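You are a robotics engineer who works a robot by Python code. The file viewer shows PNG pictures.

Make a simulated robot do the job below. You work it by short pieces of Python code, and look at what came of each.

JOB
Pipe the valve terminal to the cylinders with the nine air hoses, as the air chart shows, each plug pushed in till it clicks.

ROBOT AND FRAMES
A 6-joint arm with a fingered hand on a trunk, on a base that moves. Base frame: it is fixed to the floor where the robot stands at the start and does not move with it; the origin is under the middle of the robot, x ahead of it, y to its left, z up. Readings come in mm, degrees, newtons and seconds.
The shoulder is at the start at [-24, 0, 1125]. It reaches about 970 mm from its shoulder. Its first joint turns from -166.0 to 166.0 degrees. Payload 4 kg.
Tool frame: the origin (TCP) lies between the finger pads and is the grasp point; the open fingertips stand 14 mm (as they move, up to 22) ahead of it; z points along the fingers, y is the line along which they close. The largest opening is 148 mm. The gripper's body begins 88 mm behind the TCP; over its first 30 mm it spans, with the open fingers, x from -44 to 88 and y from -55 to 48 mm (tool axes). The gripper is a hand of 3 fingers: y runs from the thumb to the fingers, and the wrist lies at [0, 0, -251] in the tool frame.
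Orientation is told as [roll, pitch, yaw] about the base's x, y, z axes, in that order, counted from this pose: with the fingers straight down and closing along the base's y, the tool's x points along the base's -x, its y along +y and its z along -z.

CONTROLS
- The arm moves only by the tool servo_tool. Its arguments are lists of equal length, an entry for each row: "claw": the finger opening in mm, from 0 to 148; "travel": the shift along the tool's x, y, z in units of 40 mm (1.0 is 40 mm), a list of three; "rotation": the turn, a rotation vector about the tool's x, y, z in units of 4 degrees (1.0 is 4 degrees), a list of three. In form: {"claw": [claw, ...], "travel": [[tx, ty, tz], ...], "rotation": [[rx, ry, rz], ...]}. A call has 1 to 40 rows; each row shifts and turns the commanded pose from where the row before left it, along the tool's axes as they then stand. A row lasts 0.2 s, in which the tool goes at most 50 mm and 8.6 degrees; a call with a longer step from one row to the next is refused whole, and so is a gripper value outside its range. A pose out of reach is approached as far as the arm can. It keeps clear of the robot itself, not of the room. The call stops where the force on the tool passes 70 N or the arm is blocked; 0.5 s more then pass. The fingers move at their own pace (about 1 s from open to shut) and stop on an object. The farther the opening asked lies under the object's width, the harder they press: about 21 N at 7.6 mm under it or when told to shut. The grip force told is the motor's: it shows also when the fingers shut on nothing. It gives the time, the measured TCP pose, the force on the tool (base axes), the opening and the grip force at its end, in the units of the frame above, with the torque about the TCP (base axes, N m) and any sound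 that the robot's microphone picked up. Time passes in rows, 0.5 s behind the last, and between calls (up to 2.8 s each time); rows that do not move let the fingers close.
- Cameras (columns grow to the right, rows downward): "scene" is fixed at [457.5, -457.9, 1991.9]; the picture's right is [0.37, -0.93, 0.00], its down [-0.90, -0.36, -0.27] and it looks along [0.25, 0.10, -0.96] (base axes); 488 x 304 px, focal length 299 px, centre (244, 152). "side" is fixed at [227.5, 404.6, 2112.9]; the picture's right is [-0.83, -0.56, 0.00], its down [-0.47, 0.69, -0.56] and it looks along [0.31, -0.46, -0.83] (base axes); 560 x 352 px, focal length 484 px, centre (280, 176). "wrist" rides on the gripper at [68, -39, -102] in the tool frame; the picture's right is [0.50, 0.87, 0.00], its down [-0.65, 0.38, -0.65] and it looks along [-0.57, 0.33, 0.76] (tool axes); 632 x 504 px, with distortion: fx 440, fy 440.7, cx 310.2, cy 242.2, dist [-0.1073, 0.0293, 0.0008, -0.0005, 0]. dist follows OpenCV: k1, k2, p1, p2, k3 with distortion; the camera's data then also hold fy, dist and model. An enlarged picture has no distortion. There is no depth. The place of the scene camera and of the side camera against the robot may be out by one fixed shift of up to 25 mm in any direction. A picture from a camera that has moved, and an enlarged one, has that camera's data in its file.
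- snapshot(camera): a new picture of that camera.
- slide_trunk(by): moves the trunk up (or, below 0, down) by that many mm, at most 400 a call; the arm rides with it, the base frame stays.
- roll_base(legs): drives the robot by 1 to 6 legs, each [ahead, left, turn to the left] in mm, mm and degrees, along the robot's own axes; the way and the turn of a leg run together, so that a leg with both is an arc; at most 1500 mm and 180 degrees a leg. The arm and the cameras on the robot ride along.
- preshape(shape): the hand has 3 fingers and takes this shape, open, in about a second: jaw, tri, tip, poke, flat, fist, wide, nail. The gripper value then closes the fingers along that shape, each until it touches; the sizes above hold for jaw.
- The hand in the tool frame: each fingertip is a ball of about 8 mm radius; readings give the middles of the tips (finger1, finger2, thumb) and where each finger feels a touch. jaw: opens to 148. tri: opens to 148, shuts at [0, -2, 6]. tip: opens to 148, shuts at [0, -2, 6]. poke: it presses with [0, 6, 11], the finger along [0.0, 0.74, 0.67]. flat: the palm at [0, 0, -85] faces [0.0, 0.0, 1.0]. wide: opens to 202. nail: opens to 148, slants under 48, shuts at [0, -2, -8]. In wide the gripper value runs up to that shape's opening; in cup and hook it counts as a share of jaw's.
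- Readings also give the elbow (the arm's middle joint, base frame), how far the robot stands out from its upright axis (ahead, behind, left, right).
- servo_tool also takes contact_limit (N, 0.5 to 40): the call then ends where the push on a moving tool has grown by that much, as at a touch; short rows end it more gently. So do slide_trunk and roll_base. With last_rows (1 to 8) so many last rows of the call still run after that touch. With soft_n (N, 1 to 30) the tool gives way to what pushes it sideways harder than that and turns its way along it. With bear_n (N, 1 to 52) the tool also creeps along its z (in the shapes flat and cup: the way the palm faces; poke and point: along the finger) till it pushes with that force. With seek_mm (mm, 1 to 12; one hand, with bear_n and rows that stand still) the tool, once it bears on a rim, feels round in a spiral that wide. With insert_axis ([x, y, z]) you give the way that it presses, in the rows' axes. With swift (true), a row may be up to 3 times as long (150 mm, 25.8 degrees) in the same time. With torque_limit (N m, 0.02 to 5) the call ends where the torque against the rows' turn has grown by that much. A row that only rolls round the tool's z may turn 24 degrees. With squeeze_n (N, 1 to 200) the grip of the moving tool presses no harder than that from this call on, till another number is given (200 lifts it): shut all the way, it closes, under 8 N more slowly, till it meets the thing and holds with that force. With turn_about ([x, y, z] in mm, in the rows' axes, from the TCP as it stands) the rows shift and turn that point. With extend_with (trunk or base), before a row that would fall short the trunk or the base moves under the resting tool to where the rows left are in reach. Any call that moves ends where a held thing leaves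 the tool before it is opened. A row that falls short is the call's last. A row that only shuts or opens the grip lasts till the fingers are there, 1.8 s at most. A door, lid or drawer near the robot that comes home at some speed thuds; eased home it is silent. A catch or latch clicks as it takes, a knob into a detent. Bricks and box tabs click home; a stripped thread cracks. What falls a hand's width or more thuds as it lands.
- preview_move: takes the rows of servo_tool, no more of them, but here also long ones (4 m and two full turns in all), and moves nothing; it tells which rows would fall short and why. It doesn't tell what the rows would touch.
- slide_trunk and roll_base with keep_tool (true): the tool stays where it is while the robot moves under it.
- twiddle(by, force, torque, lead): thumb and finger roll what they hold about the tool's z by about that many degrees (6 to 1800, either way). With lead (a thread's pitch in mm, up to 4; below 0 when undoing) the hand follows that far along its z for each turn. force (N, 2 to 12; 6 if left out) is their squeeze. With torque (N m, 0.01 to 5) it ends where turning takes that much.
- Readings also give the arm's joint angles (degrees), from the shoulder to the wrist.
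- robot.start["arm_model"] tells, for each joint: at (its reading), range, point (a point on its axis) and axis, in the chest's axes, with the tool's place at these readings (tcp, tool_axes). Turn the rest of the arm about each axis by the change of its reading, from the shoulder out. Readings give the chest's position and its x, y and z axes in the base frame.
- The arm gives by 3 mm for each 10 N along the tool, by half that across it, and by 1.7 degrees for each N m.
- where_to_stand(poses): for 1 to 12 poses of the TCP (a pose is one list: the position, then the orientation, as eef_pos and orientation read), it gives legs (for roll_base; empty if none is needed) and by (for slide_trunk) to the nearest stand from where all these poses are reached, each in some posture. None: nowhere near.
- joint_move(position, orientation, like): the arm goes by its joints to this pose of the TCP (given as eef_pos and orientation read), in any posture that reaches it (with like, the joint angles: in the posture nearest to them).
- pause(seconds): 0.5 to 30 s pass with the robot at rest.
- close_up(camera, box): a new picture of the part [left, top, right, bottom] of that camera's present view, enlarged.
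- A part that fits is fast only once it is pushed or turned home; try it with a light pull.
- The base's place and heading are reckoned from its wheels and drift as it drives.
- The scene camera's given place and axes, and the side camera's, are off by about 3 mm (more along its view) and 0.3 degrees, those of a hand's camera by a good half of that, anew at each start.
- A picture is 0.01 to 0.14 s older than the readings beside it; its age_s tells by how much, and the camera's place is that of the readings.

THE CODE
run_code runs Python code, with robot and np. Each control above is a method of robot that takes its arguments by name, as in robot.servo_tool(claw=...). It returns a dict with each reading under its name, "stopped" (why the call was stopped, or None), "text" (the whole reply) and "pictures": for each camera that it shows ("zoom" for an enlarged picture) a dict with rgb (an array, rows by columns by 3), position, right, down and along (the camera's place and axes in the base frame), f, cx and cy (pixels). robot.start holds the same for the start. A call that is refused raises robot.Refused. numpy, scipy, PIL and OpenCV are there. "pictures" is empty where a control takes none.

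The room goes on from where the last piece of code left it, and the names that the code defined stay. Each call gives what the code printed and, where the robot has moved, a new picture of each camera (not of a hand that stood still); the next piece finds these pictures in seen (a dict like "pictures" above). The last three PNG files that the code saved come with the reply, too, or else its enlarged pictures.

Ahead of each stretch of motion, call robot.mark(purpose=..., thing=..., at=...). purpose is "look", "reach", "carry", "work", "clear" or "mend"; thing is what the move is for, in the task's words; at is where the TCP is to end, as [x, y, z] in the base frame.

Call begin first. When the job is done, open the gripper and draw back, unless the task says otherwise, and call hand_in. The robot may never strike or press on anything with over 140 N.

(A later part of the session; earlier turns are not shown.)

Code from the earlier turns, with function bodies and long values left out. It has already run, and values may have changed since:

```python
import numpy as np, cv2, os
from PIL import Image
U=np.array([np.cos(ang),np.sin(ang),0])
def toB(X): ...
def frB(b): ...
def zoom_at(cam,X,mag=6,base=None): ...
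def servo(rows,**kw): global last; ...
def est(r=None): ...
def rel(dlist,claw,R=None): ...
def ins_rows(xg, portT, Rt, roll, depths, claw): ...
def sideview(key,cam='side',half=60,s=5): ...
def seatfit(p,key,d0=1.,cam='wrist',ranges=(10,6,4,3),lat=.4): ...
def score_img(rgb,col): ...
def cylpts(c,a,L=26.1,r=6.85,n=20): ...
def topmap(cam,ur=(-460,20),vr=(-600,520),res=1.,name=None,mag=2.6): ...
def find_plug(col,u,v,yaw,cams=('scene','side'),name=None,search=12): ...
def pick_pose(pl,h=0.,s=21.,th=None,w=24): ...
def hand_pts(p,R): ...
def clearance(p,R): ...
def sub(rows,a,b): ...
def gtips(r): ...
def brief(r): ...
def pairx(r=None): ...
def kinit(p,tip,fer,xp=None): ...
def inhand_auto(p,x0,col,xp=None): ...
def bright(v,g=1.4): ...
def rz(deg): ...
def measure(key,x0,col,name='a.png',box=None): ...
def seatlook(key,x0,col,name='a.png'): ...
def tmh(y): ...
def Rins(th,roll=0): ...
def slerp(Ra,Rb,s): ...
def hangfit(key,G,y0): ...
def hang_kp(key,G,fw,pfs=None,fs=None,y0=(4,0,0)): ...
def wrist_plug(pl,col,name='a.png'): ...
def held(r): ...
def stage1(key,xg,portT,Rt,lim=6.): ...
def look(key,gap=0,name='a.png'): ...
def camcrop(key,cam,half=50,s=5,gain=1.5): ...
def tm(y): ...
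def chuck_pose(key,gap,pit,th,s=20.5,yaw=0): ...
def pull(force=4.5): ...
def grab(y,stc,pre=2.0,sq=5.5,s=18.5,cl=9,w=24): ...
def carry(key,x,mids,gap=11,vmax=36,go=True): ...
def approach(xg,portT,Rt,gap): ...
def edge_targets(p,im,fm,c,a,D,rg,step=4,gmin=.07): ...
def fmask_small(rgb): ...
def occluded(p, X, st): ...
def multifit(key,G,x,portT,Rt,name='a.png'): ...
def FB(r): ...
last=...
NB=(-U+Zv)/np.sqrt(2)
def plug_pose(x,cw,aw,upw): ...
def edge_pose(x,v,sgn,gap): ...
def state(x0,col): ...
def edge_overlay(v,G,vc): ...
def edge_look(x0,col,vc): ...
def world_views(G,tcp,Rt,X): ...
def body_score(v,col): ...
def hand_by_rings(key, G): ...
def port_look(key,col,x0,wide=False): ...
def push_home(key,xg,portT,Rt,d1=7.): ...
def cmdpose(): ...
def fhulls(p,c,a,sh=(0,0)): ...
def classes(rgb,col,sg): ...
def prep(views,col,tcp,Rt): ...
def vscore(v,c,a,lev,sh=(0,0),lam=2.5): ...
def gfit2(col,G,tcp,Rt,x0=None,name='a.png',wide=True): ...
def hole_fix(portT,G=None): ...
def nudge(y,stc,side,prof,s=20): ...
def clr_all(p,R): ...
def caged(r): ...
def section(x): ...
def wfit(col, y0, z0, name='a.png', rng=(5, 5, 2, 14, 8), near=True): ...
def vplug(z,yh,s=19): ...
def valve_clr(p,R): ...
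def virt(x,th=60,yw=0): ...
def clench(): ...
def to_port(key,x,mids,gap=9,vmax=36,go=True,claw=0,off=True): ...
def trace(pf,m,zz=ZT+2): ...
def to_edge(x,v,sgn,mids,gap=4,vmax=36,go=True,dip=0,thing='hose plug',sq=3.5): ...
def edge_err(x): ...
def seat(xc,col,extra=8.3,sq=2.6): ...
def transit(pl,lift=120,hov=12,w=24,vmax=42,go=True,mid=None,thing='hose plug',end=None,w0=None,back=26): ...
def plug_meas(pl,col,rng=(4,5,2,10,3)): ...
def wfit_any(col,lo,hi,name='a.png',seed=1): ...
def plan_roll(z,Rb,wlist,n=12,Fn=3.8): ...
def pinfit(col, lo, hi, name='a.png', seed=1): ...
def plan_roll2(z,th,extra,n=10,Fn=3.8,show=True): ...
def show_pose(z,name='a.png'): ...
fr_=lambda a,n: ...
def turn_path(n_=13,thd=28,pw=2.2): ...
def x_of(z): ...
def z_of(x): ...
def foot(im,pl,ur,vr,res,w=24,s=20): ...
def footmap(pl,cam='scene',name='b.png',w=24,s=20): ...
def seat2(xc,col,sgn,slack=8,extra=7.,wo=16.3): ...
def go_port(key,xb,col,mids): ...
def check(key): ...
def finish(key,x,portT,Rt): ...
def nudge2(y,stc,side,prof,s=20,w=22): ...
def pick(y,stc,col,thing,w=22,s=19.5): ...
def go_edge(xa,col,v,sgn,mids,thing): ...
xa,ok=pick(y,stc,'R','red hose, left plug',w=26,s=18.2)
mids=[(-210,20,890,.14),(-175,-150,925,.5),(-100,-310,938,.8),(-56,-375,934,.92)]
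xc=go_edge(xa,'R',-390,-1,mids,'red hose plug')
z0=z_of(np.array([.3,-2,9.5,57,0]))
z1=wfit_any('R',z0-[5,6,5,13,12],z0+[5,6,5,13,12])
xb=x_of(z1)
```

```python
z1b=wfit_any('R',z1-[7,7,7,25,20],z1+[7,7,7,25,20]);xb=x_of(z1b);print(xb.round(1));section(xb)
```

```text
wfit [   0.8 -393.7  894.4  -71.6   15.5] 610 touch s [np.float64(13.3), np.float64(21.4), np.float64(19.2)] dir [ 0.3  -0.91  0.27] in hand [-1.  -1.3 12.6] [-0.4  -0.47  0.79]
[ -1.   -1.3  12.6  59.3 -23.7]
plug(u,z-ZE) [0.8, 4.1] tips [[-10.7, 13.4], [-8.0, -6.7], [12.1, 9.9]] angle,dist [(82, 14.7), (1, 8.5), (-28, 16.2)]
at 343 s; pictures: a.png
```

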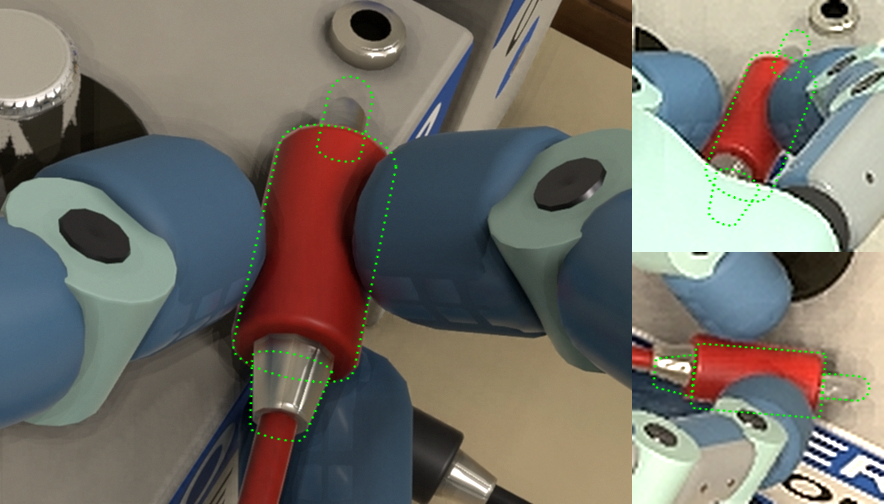

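```python
sv=last['touch'];last['touch']=[sv[0],None,sv[2]]
z1b=wfit_any('R',z1-[9,7,5,25,25],z1+[7,7,9,25,15]);xb=x_of(z1b);print(xb.round(1));section(xb)
last['touch']=sv
p,R=est()
for t,tt in zip(last['fingertips'],sv): print(toB(p+R@np.array(t)).round(1),toB(p+R@np.array(tt)).round(1))
X=frB(z1[:3])
Image.fromarray(np.hstack([bright(zoom_at(c,X,12)['rgb'])[:304,:488] for c in ['scene','side']])).save('b.png')
```

```text
wfit [   0.3 -391.7  897.3  -72.2    1.6] 808 touch s [np.float64(13.1), np.float64(18.3)] dir [ 0.31 -0.95  0.03] in hand [-2.7 -2.3  9.7] [-0.23 -0.34  0.91]
[ -2.7  -2.3   9.7  69.4 -13.5]
plug(u,z-ZE) [0.3, 7.0] tips [[-10.7, 13.4], [-8.0, -6.7], [12.1, 9.9]] angle,dist [(81, 12.8), (-18, 14.4), (-39, 14.4)]
[ -10.7 -393.9  903.7] [  -5.8 -393.4  901.7]
[  -8.  -382.9  883.6] [   0.8 -388.   882.5]
[  12.1 -382.3  900.2] [   4.8 -384.6  897.6]
at 343 s; pictures: a.png, b.png
```

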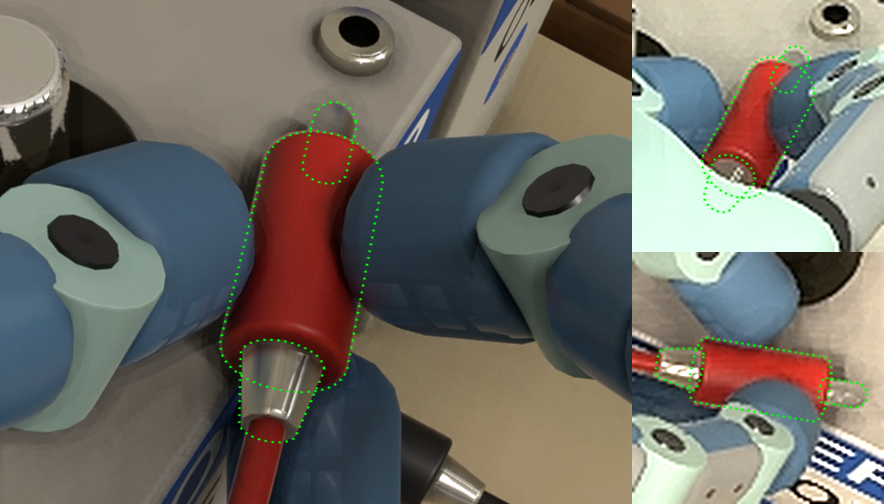

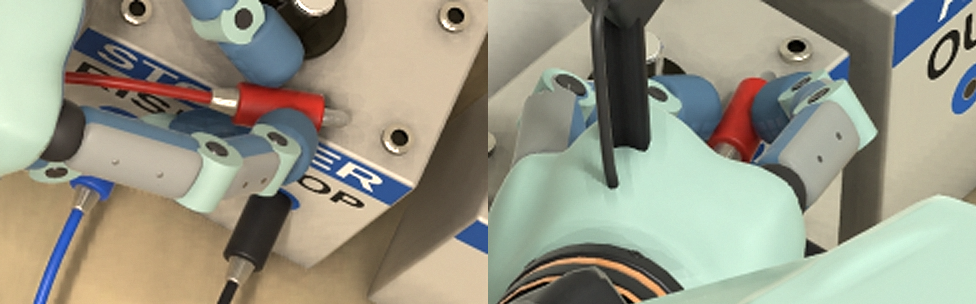

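```python
r=servo(rel([[0,0,0],[0,0,0],NB*.6],[0]*3),squeeze_n=16)
z0=z_of(xb);sv=last['touch'];last['touch']=[None]*3
z1=wfit_any('R',z0-[5,6,4,16,12],z0+[5,6,5,13,12]);xb=x_of(z1);print(xb.round(1));section(xb);last['touch']=sv
```

```text
t 344.0 stop None B [  -4.  -382.1  898. ] F [-1.9 -1.6  2.4] w 15.5 ff 15.5 q [ 13  63  67  79 -47  64] {}
  tips [[-1.4, -11.8, 4.6], [11.0, 4.3, 3.5], [-11.5, 7.0, 4.7]] touch [[-1.7, -7.1, 5.3], [5.3, 3.8, 4.8], [-8.1, 4.6, 5.9]]
wfit [   0.5 -391.1  896.9  -71.2    1. ] 726 touch s [] dir [ 0.32 -0.95  0.02] in hand [-2.6 -1.9  9.4] [-0.24 -0.32  0.92]
[ -2.6  -1.9   9.4  70.6 -13.8]
plug(u,z-ZE) [0.5, 6.6] tips [[-8.1, 13.5], [-7.8, -4.5], [10.3, 9.2]] angle,dist [(90, 11.0), (-14, 12.0), (-38, 12.4)]
at 344 s; pictures: scene, wrist, side, a.png
```

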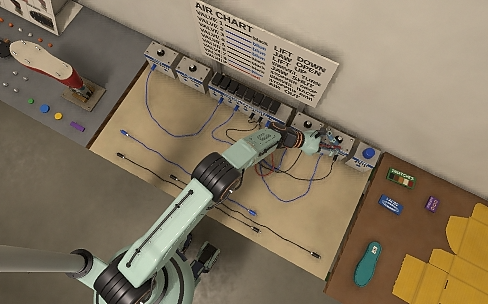

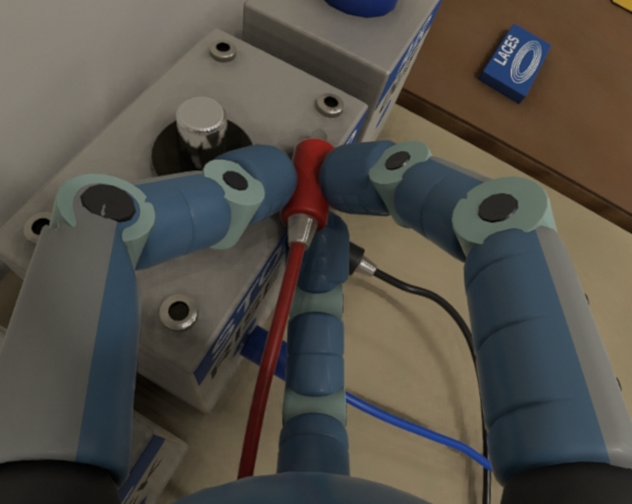

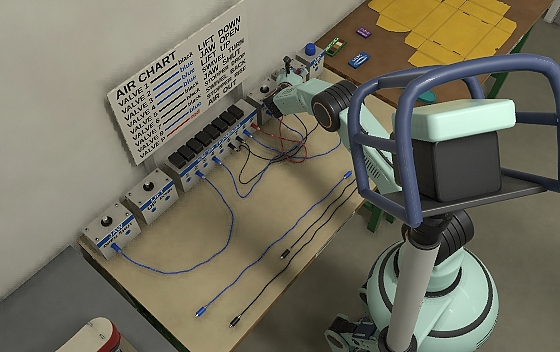

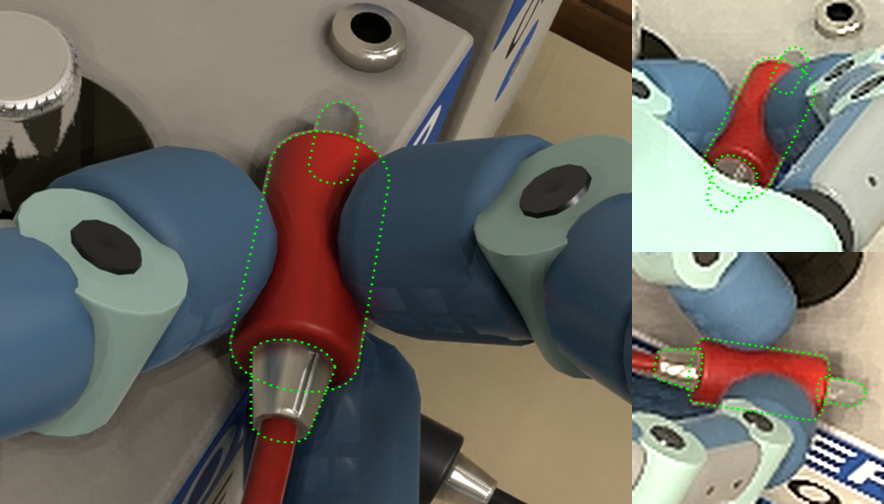

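```python
xp=virt(xb,72,-8);xp[1]+=.8
r=to_port('AO',xp,[(-44,-405,914,.15),(-72,-495,880,.62)])
if held(r):
    x,portT,Rt=port_look('AO','R',xp,wide=True);portT=hole_fix(portT);section(x)
```

```text
17 jmin [ 13.  55.  60. -53. -51.  63.   0.] jmax [ 44.  75.  90.  79. -47.  93.   0.] dq [ 4.  3.  7. 14.  2.  6.  0.] clear [-10, -10, -10, -10, 3, 21, 32, 36, 41, 45, 48, 49, 49, 47, 40, 27, 20] 25 valves 66
t 347.8 stop None B [ -43.  -507.   830.9] F [-0.1 -0.  -0.1] w 15.0 ff 15.1 q [ 44  75  60 -53 -47  93] {}
  tips [[-0.8, -11.2, 3.9], [9.5, 3.2, 3.4], [-11.5, 7.0, 4.7]] touch [[-1.0, -6.3, 4.6], [3.3, 3.2, 3.0], [-7.1, 4.8, 5.4]]
rings [('AO', [0.6, -0.3, 1.9])]
gfit2 [-2.  -0.7 10.1 76.4 -4.3] z [-0.   0.4  6.  76.4 -4.3  0.2  0.   0.2  0.3] score 611 finger s [16.7, 21.3, 19.3] tip [-3.7 -6.  31.8]
port-tip [11.23  1.82  2.81] dir [ 0.99 -0.07 -0.07]
hole off [-0.1   0.16] axes [6.  7.7]
plug(u,z-ZE) [-32.9, -61.1] tips [[-35.7, -49.3], [-42.0, -62.4], [-39.0, -67.3]] angle,dist [(86, 11.7), (-11, 11.1), (-33, 11.7)]
at 348 s; pictures: scene, wrist, side, a.png
```

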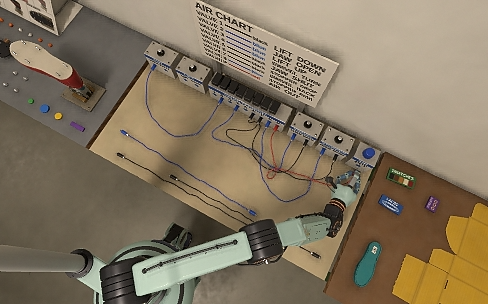

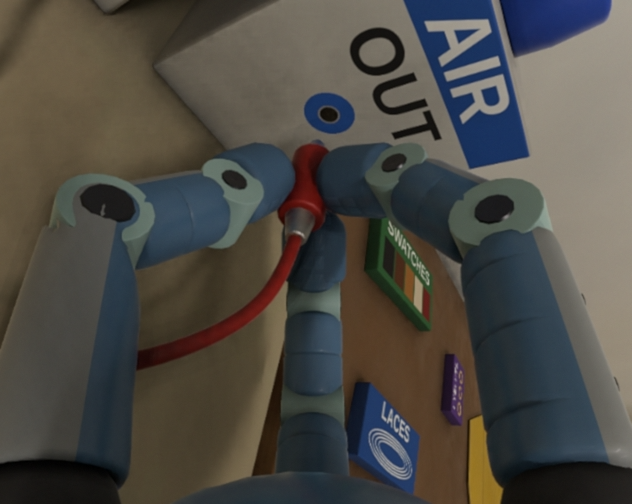

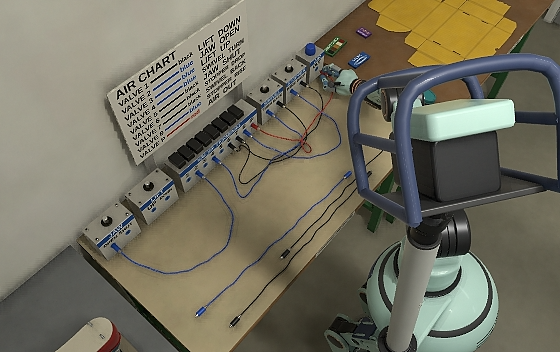

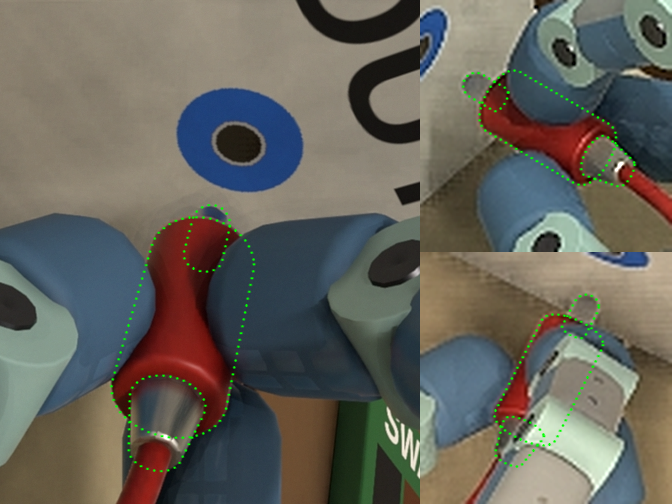

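```python
finish('AO',x,portT,Rt)
```

```text
t 349.3 stop None B [ -27.2 -506.5  833.6] F [-6.3  2.2 -0.8] w 15.3 ff 20.9 q [ 44  80  51 -57 -50  97] {}
  tips [[-0.8, -11.2, 3.9], [9.5, 3.2, 3.4], [-11.5, 7.0, 4.7]] touch [[-1.5, -6.0, 4.4], [4.3, 3.6, 3.2], [-7.9, 5.3, 5.0]]
t 350.2 stop None B [ -21.6 -505.6  831.5] F [-11.   -0.4  -1. ] w 15.5 ff 20.5 q [ 44  81  49 -57 -50  98] {'heard': 'snap'}
  tips [[-0.0, -9.8, 4.4], [9.5, 3.2, 3.4], [-11.5, 7.0, 4.7]] touch [[-1.9, -5.8, 5.6], [4.1, 2.9, 2.5], [-8.2, 3.6, 4.9]]
t 351.2 stop None B [ -22.4 -505.5  833.3] F [ 3.  -2.2 -2.5] w 15.4 ff 20.9 q [ 44  80  50 -56 -50  98] {}
  tips [[-0.0, -9.8, 4.4], [9.5, 3.2, 3.4], [-11.5, 7.0, 4.7]] touch [[-0.9, -5.2, 4.4], [5.0, 3.4, 3.4], [-6.9, 4.4, 4.8]]
pull 3.0 True
at 351 s; pictures: scene, wrist, side, a.png, b.png, c.png
```

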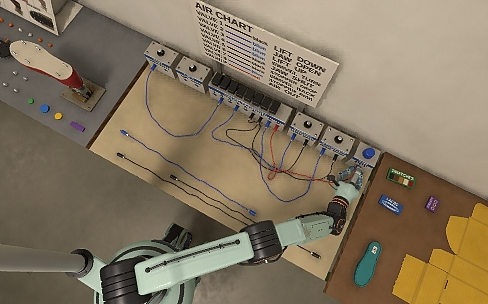

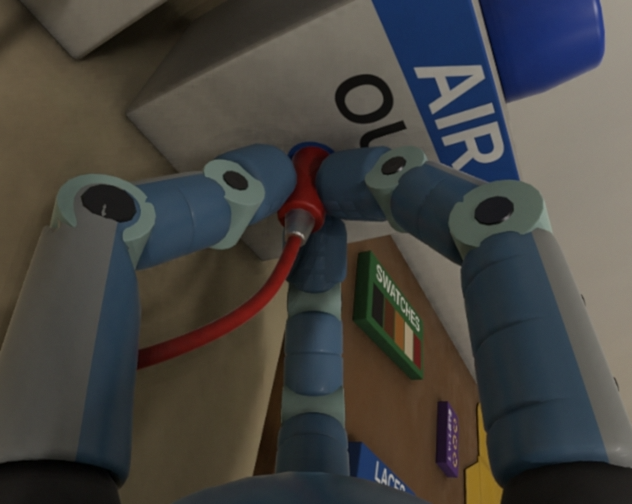

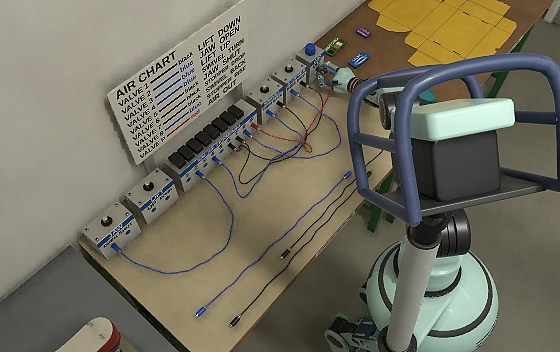

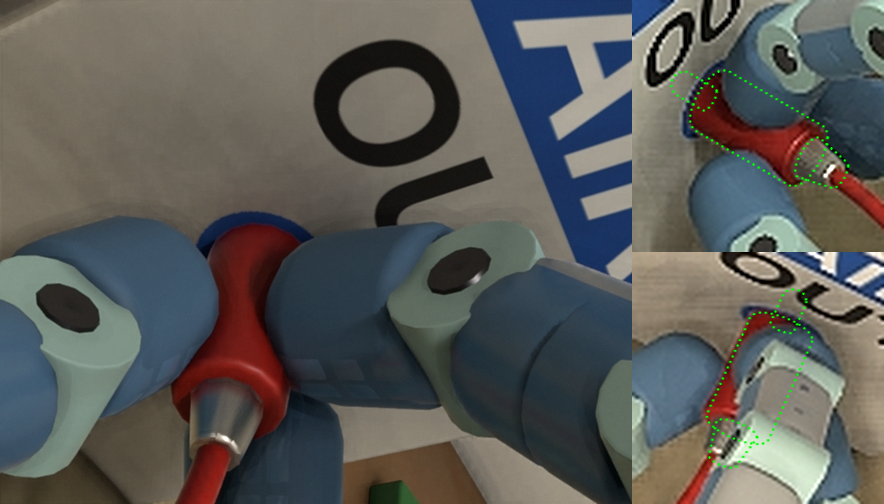

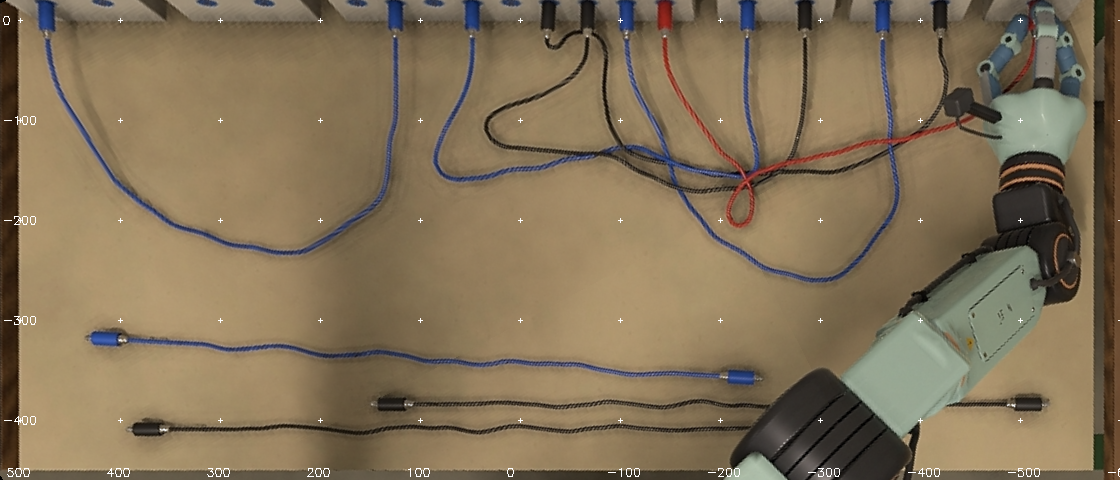

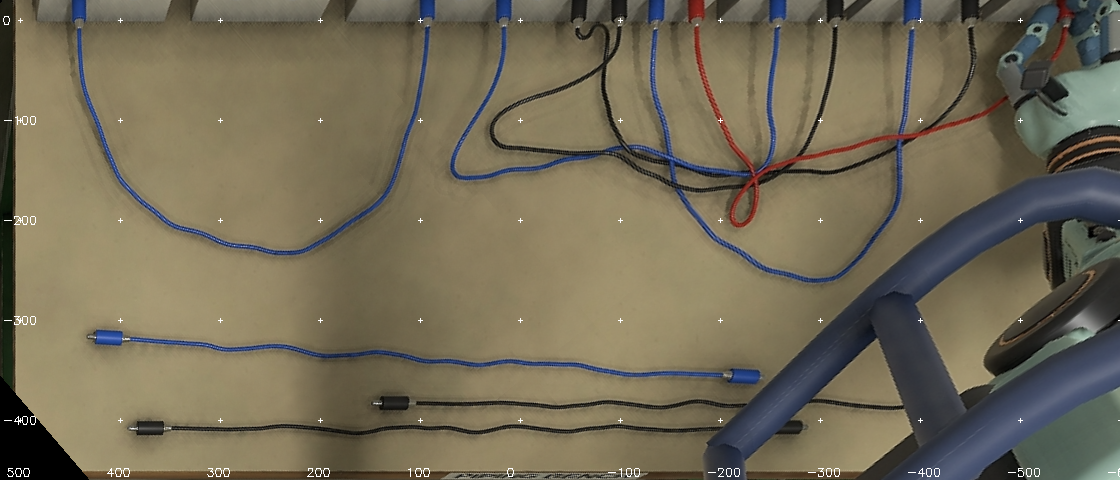

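```python
pl=find_plug('B',-357,-221,-94,name='a.png',search=8);print(pl)
footmap(pl,w=22)
transit(pl,hov=13,w=22,w0=21,back=32,go=False);
```

```text
scene [-357.1 -220.7  -93.4] fill 0.79 edge [-357.  -220.2  -92.7] [0.52, 0.06, 0.07] [8, 22, 4]
side [-357.2 -220.3  -93.4] fill 0.65 edge [-357.1 -219.9  -93.5] [0.09, 0.04, 0.83] [3, 26, 4]
[-357.06 -220.04  -93.1 ]
17 jmin [ -2.  40.  51. -56. -57.  56.   0.] jmax [ 46.  80. 128.  94. -48.  97.   0.] dq [ 5.  9. 14. 15.  3.  7.  0.] clear 48 68
at 351 s; pictures: a.png, b.png
```

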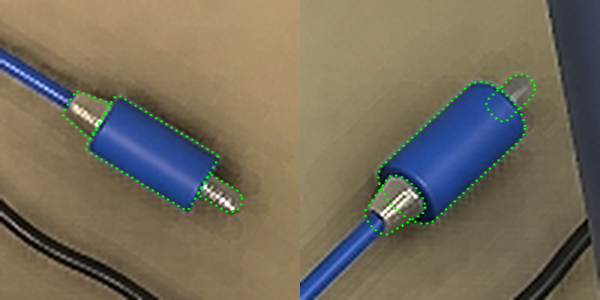

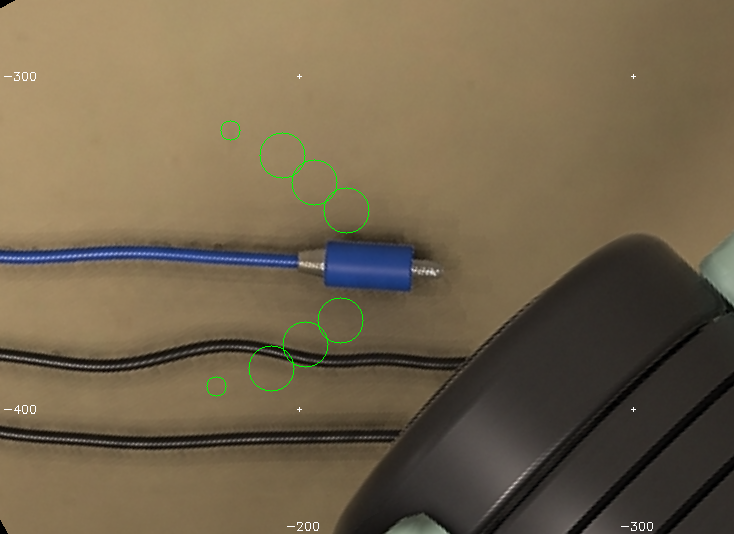

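```python
robot.mark(purpose='clear',thing='red hose plug in AIR OUT',at=(est()[0]-U*32).tolist())
transit(pl,hov=13,w=22,w0=21,back=32,thing='blue hose, right plug',end=pick_pose(pl,14,s=20,th=44,w=22))
y,stc=plug_meas(pl,'B');print(y)
```

```text
17 jmin [  3.  34.  51. -56. -55.  50.   0.] jmax [ 46.  80. 130.  91. -43.  97.   0.] dq [ 4. 10. 14. 14.  4.  6.  0.] clear 47 68
t 355.1 stop None B [-357.7 -218.7  812.3] F [-0.2 -0.9 -0.2] w 21.5 ff 0.1 q [  4  42 128  91 -44  57] {}
  tips [[0.8, -19.5, 5.7], [17.6, 8.4, 6.3], [-16.9, 9.4, 5.9]] touch []
[-357.3 -217.5  812.2] [-356.7 -214.3  813.3]
wfit [-356.6 -220.6  787.7  -94.    -0.6] 320
[-356.57 -220.58  -94.05    0.89]
at 355 s; pictures: scene, wrist, side, a.png
```

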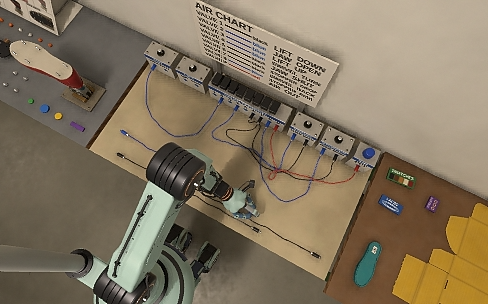

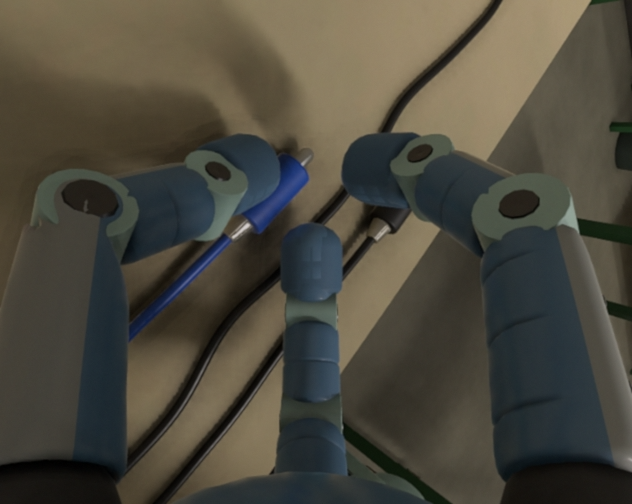

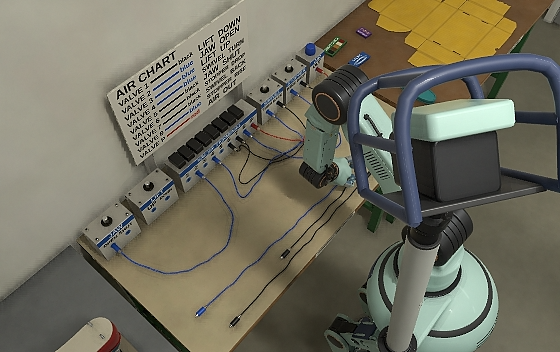

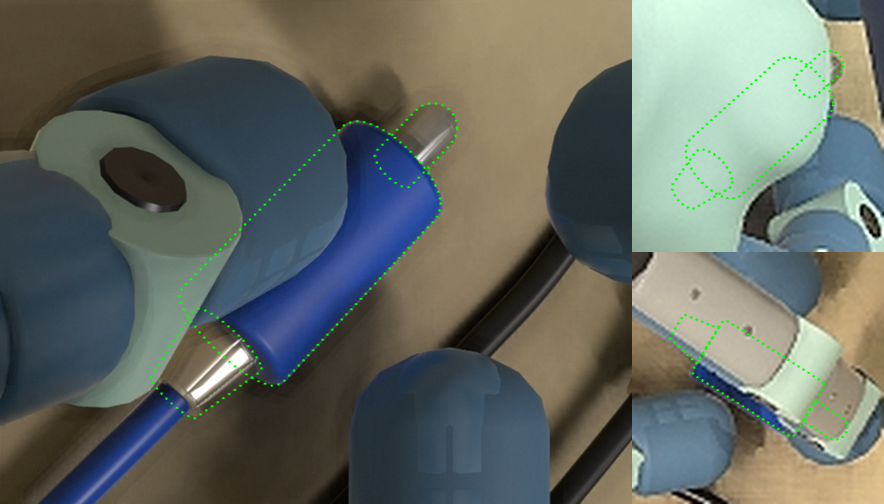

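```python
y2=nudge2(y,stc,+1,[(2,7,44),(5,4.5,44),(12,4.5,44),(18,4.5,47),(22,4.5,52),(25,4.5,56)])
y,stc=plug_meas(y2,'B',rng=(5,5,2,22,3));print(y2,y)
```

```text
t 357.0 stop None B [-332.2 -213.3  804.8] F [-0.4  1.1 -0.1] w 22.9 ff 0.1 q [ -2  51 120  96 -56  58] {}
  tips [[0.8, -19.5, 5.7], [16.3, 10.8, 5.7], [-16.9, 9.4, 5.9]] touch []
wfit [-335.3 -221.6  787.   -88.5    0.8] 550
[-333.63 -222.2   -94.05] [-335.3  -221.58  -88.46    0.14]
at 357 s; pictures: scene, wrist, side, a.png
```

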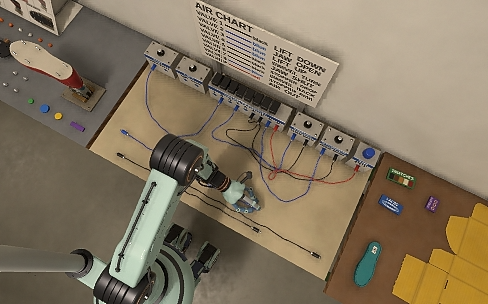

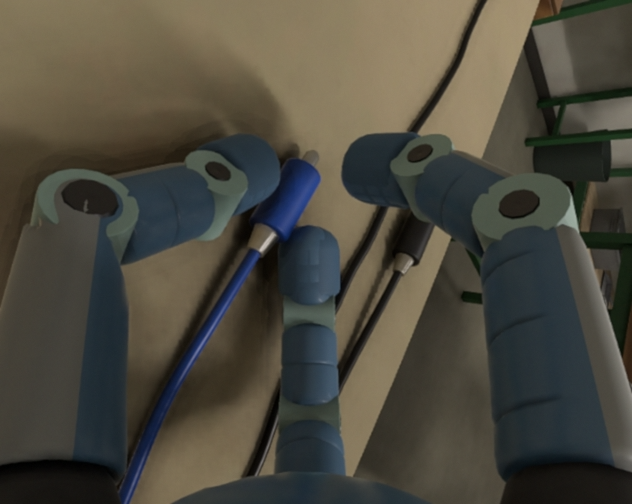

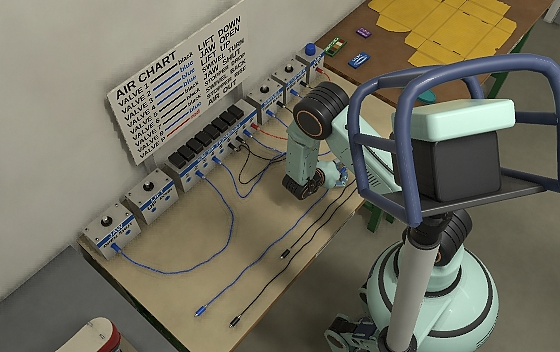

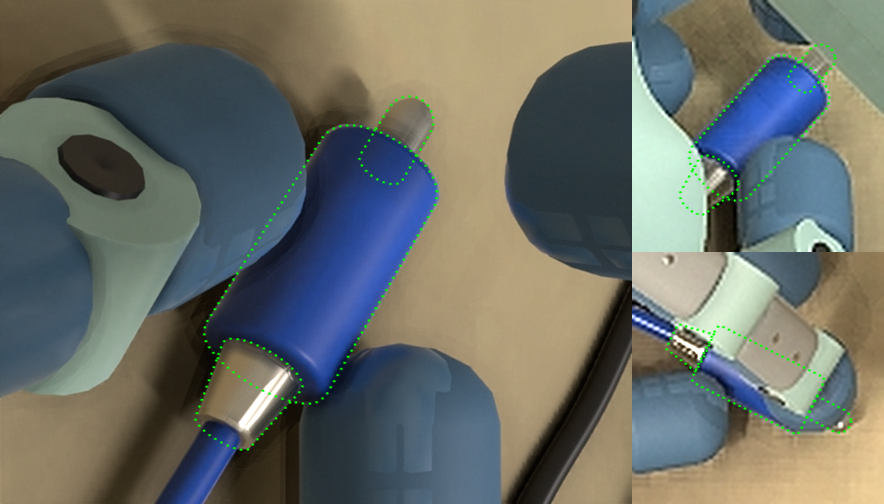

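```python
xa,ok=pick(y,stc,'B','blue hose, right plug',w=22,s=19.)
if ok:
    xc=go_edge(xa,'B',-260,-1,[(-290,-225,880,.2),(-150,-250,935,.6),(-55,-256,934,.85)],'blue hose plug')
```

```text
t 358.3 stop None B [-333.8 -215.6  800.8] F [ 0.9 -0.4  2.6] w 22.0 ff 0.1 q [ -2  51 123  88 -56  63] {}
  tips [[0.8, -19.5, 5.7], [16.8, 8.7, 5.9], [-16.9, 9.4, 5.9]] touch [None, [19.0, 16.5, 11.4], [-14.9, 14.2, 15.0]]
t 359.1 stop None B [-335.4 -215.6  798.9] F [0.4 0.1 1.7] w 19.1 ff 3.1 q [ -2  52 123  88 -56  63] {}
  tips [[0.5, -11.9, 3.5], [13.0, 6.8, 5.3], [-13.8, 7.9, 4.8]] touch [None, [6.9, 8.2, 4.3], [-9.5, 10.5, 10.2]]
inhand [ 0.11  4.58 12.09 56.7  -0.28] sd [0.21 0.15 0.34 0.45 0.33] [0.49, 0.49, 0.02] [16, 47, 23] tip [ 0.   -7.68 30.76]
  pair up 1.5 s 20.4; third up 18.5 s 11.2
plug(u,z-ZE) [-335.0, -102.3] tips [[-335.4, -83.9], [-348.1, -100.4], [-321.4, -101.0]] angle,dist [(89, 18.5), (8, 12.9), (5, 14.0)]
pinch ok True
14 jmin [ -2.  37.  77.  84. -57.  59.   0.] jmax [  2.  58. 126.  89. -56.  68.   0.] dq [1. 4. 7. 2. 1. 5. 0.] clear [105, 74, 43, 15, -6, -10] valves 22
t 362.4 stop None B [ -17.1 -254.4  903.5] F [-0.8  0.5 -0.1] w 12.4 ff 3.1 q [  2  58  77  84 -57  69] {}
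  tips [[0.1, -8.4, 3.0], [12.4, 5.9, 6.4], [-12.8, 7.6, 5.8]] touch [None, [6.8, 8.3, 7.1], [-6.9, 8.7, 6.7]]
[ -17.3 -254.3  904. ] [ -15.3 -252.2  905.8]
inhand [-0.37  4.36 13.51 55.42 -3.01] sd [0.27 0.2  0.48 0.62 0.48] [0.96, 0.76, 0.61] [19, 30, 21] tip [-1.55 -8.3  31.87]
  pair up 2.2 s 20.5; third up 16.5 s 14.4
gap 4.2 lat -2.3 dir [-0.   -1.    0.07]
plug(u,z-ZE) [-9.4, 6.2] tips [[-21.3, 17.5], [-20.2, -1.0], [-1.5, 16.0]] angle,dist [(89, 16.5), (15, 12.7), (5, 13.0)]
[ 3.9 -2.6  2.2]
at 362 s; pictures: scene, wrist, side, b.png, a.png
```

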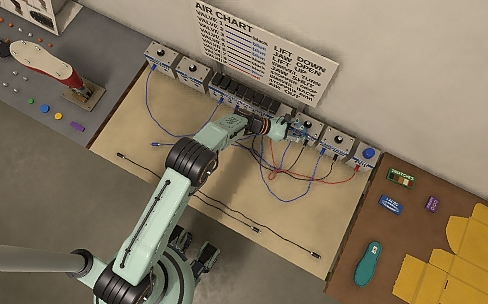

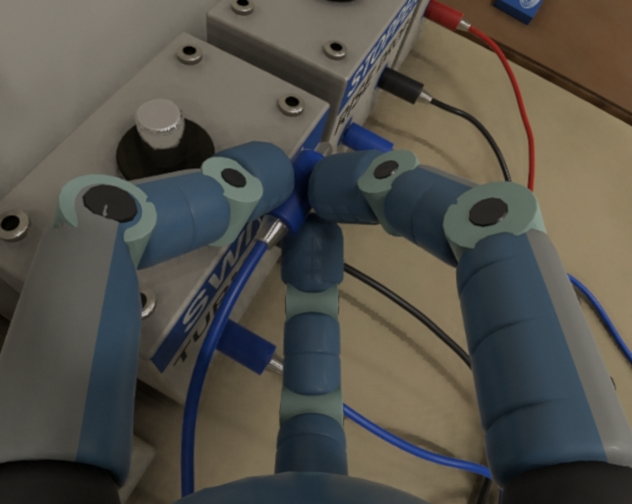

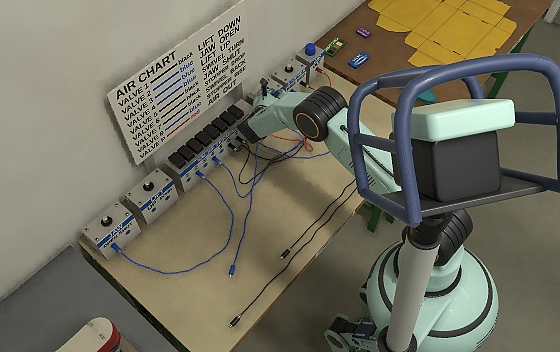

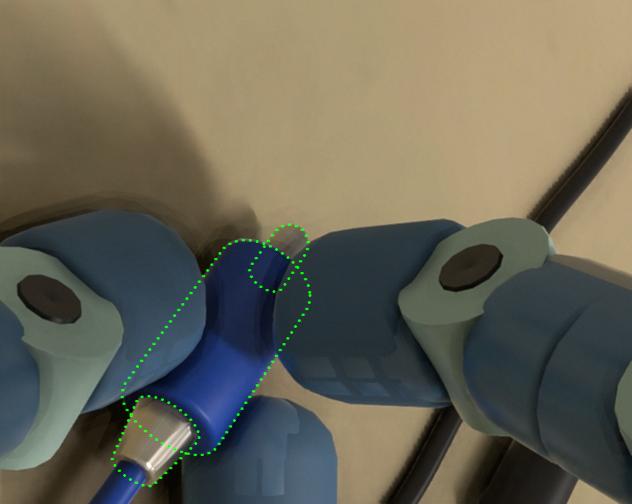

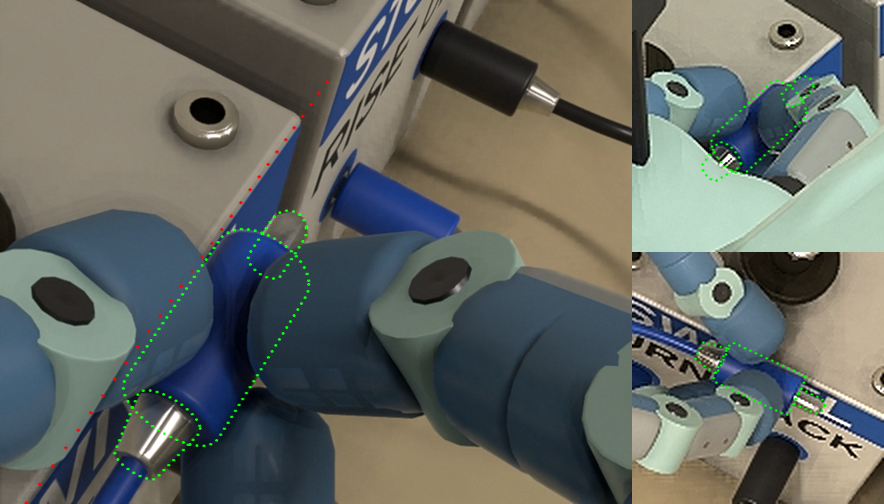

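```python
xb=seat2(xc,'B',-1,slack=8)
```

```text
t 364.6 stop None B [  -5.5 -245.1  897.2] F [-1.2  0.3  2.1] w 12.5 ff 2.5 q [  1  60  73  86 -57  67] {}
  tips [[-0.9, -14.3, 6.0], [11.8, 6.0, 6.0], [-12.8, 7.6, 5.8]] touch [[-1.2, -7.1, 7.9], [5.3, 4.0, 3.6], [-7.5, 3.5, 5.8]]
wfit [  -0.6 -256.8  895.9  -76.8    2. ] 657 touch s [np.float64(15.7), np.float64(25.2), np.float64(20.6)] dir [ 0.23 -0.97  0.03] in hand [-2.6 -2.8 12.6] [-0.19 -0.4   0.9 ]
[ -2.6  -2.8  12.6  66.2 -11. ]
plug(u,z-ZE) [-0.6, 5.6] tips [[-11.1, 13.7], [-7.8, -7.4], [10.5, 9.1]] angle,dist [(89, 13.2), (-19, 13.4), (-34, 13.8)]
at 365 s; pictures: scene, wrist, side, a.png
```

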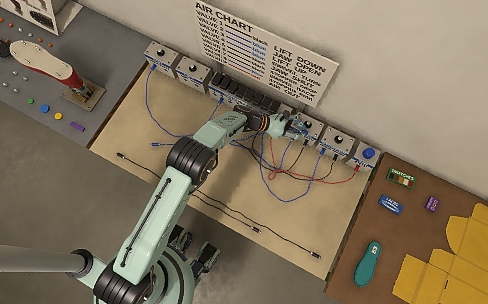

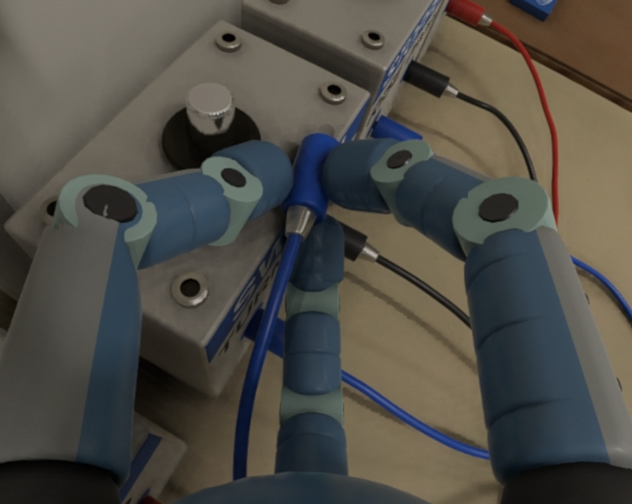

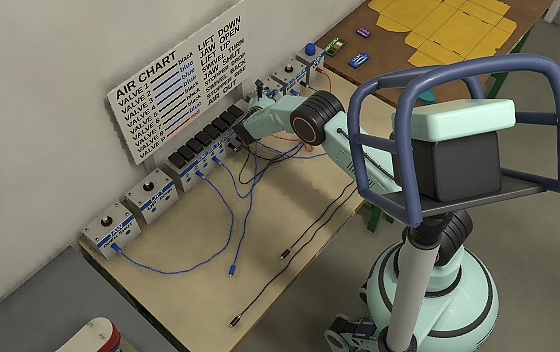

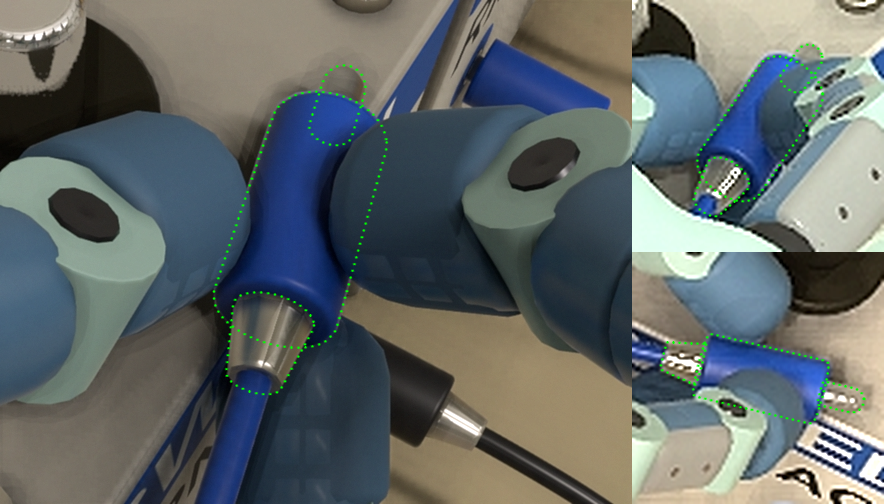

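```python
res=go_port('3',xb,'B',[(-44,-218,914,.12),(-85,-70,900,.6),(-72,55,868,.9)])
if res: x,portT,Rt=res
```

```text
t 365.9 stop None B [  -5.9 -245.5  897.4] F [ 0.1 -0.3  1.8] w 12.5 ff 10.5 q [  1  60  74  86 -57  67] {}
  tips [[-0.8, -11.9, 5.3], [11.0, 3.6, 5.1], [-11.1, 6.1, 5.1]] touch [[-0.4, -7.5, 7.2], [7.1, 3.4, 4.4], [-6.4, 4.1, 5.2]]
18 jmin [-16.  50.  73.  18. -73.  55.   0.] jmax [  1.  60. 117.  86. -57.  79.   0.] dq [2. 4. 9. 8. 3. 4. 0.] clear [-10, -10, -10, -10, 7, 24, 36, 42, 49, 55, 60, 64, 65, 63, 55, 46, 31, 23] 27 valves 10
t 370.0 stop None B [-45.3  72.8 834.3] F [-0.9  0.4  0.7] w 13.1 ff 14.6 q [-14  58 108  17 -66  55] {}
  tips [[-0.9, -10.9, 4.3], [11.0, 3.6, 5.1], [-11.1, 6.1, 5.1]] touch [[-0.2, -6.9, 4.8], [6.6, 2.4, 4.2], [-7.1, 3.7, 4.6]]
rings [('3', [0.2, -0.3, 1.5]), ('5', [0.6, -0.4, 1.3])]
gfit2 [-1.8 -1.8 11.4 72.9 -7.2] z [-0.7  0.9  7.3 72.9 -7.2  0.2 -0.2  0.   0.1] score 489 finger s [17.2, 22.2, 20.1] tip [-4.6 -8.4 32.6]
port-tip [12.31 -2.33 -1.16] dir [ 1.    0.07 -0.01]
hole off [-0.02  0.19] axes [6.2 7.7]
plug(u,z-ZE) [-34.1, -58.0] tips [[-38.1, -47.1], [-42.4, -61.0], [-42.0, -63.8]] angle,dist [(90, 10.8), (-14, 12.2), (-31, 11.8)]
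at 370 s; pictures: scene, wrist, side, a.png
```

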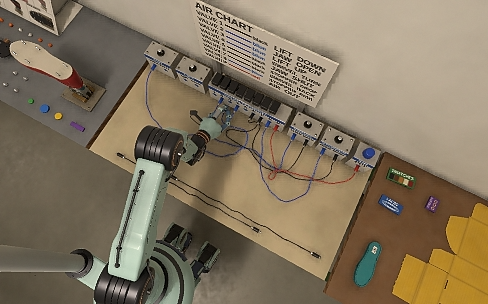

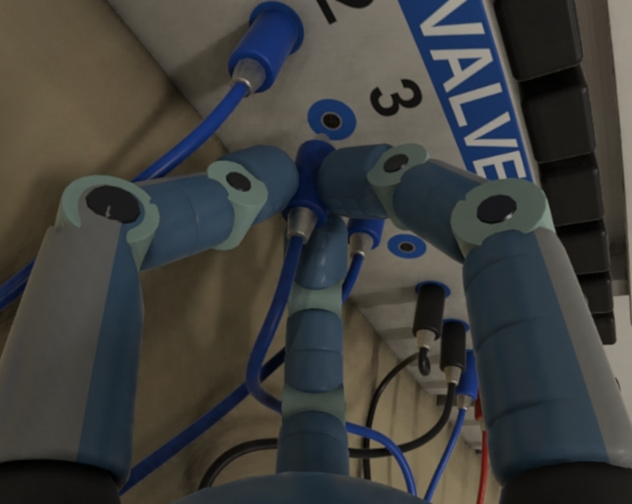

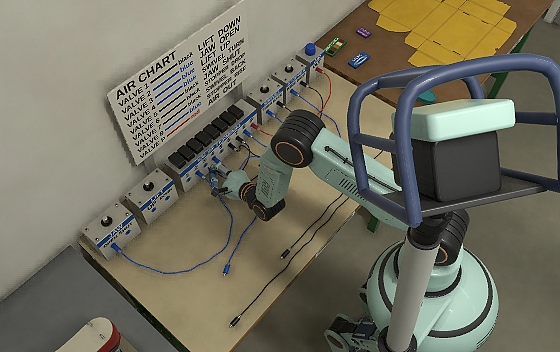

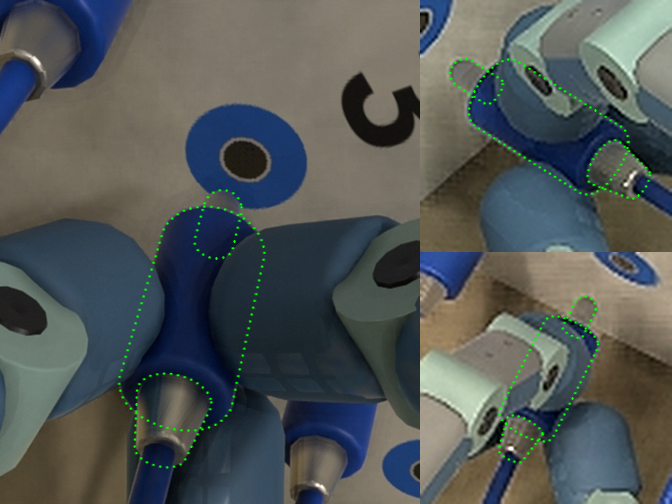

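```python
finish('3',x,portT,Rt)
```

```text
t 371.6 stop None B [-30.5  73.1 833.7] F [-10.4  -0.    0.4] w 13.0 ff 20.7 q [-15  59 103  24 -64  52] {}
  tips [[-0.9, -10.9, 4.3], [11.0, 3.6, 5.1], [-11.1, 6.1, 5.1]] touch [[-0.3, -7.0, 6.1], [6.8, 2.5, 3.5], [-6.8, 3.8, 5.2]]
t 372.5 stop None B [-23.8  74.1 833.1] F [-13.5  -0.2   2.1] w 13.1 ff 21.1 q [-15  59 102  24 -63  52] {'heard': 'snap'}
  tips [[-0.9, -10.9, 4.3], [11.0, 3.6, 5.1], [-11.1, 6.1, 5.1]] touch [[-0.4, -7.4, 6.4], [6.0, 1.7, 3.7], [-7.1, 3.7, 5.3]]
t 373.9 stop None B [-25.8  74.4 832.3] F [ 6.5  0.5 -1.6] w 12.5 ff 21.2 q [-15  59 103  24 -64  52] {}
  tips [[-0.9, -10.9, 4.3], [9.2, 3.0, 5.6], [-11.1, 6.1, 5.1]] touch [[-1.4, -5.9, 5.1], [5.9, 2.5, 4.1], [-8.1, 4.3, 5.6]]
pull 6.5 True
at 374 s; pictures: scene, wrist, side, a.png, b.png, c.png
```

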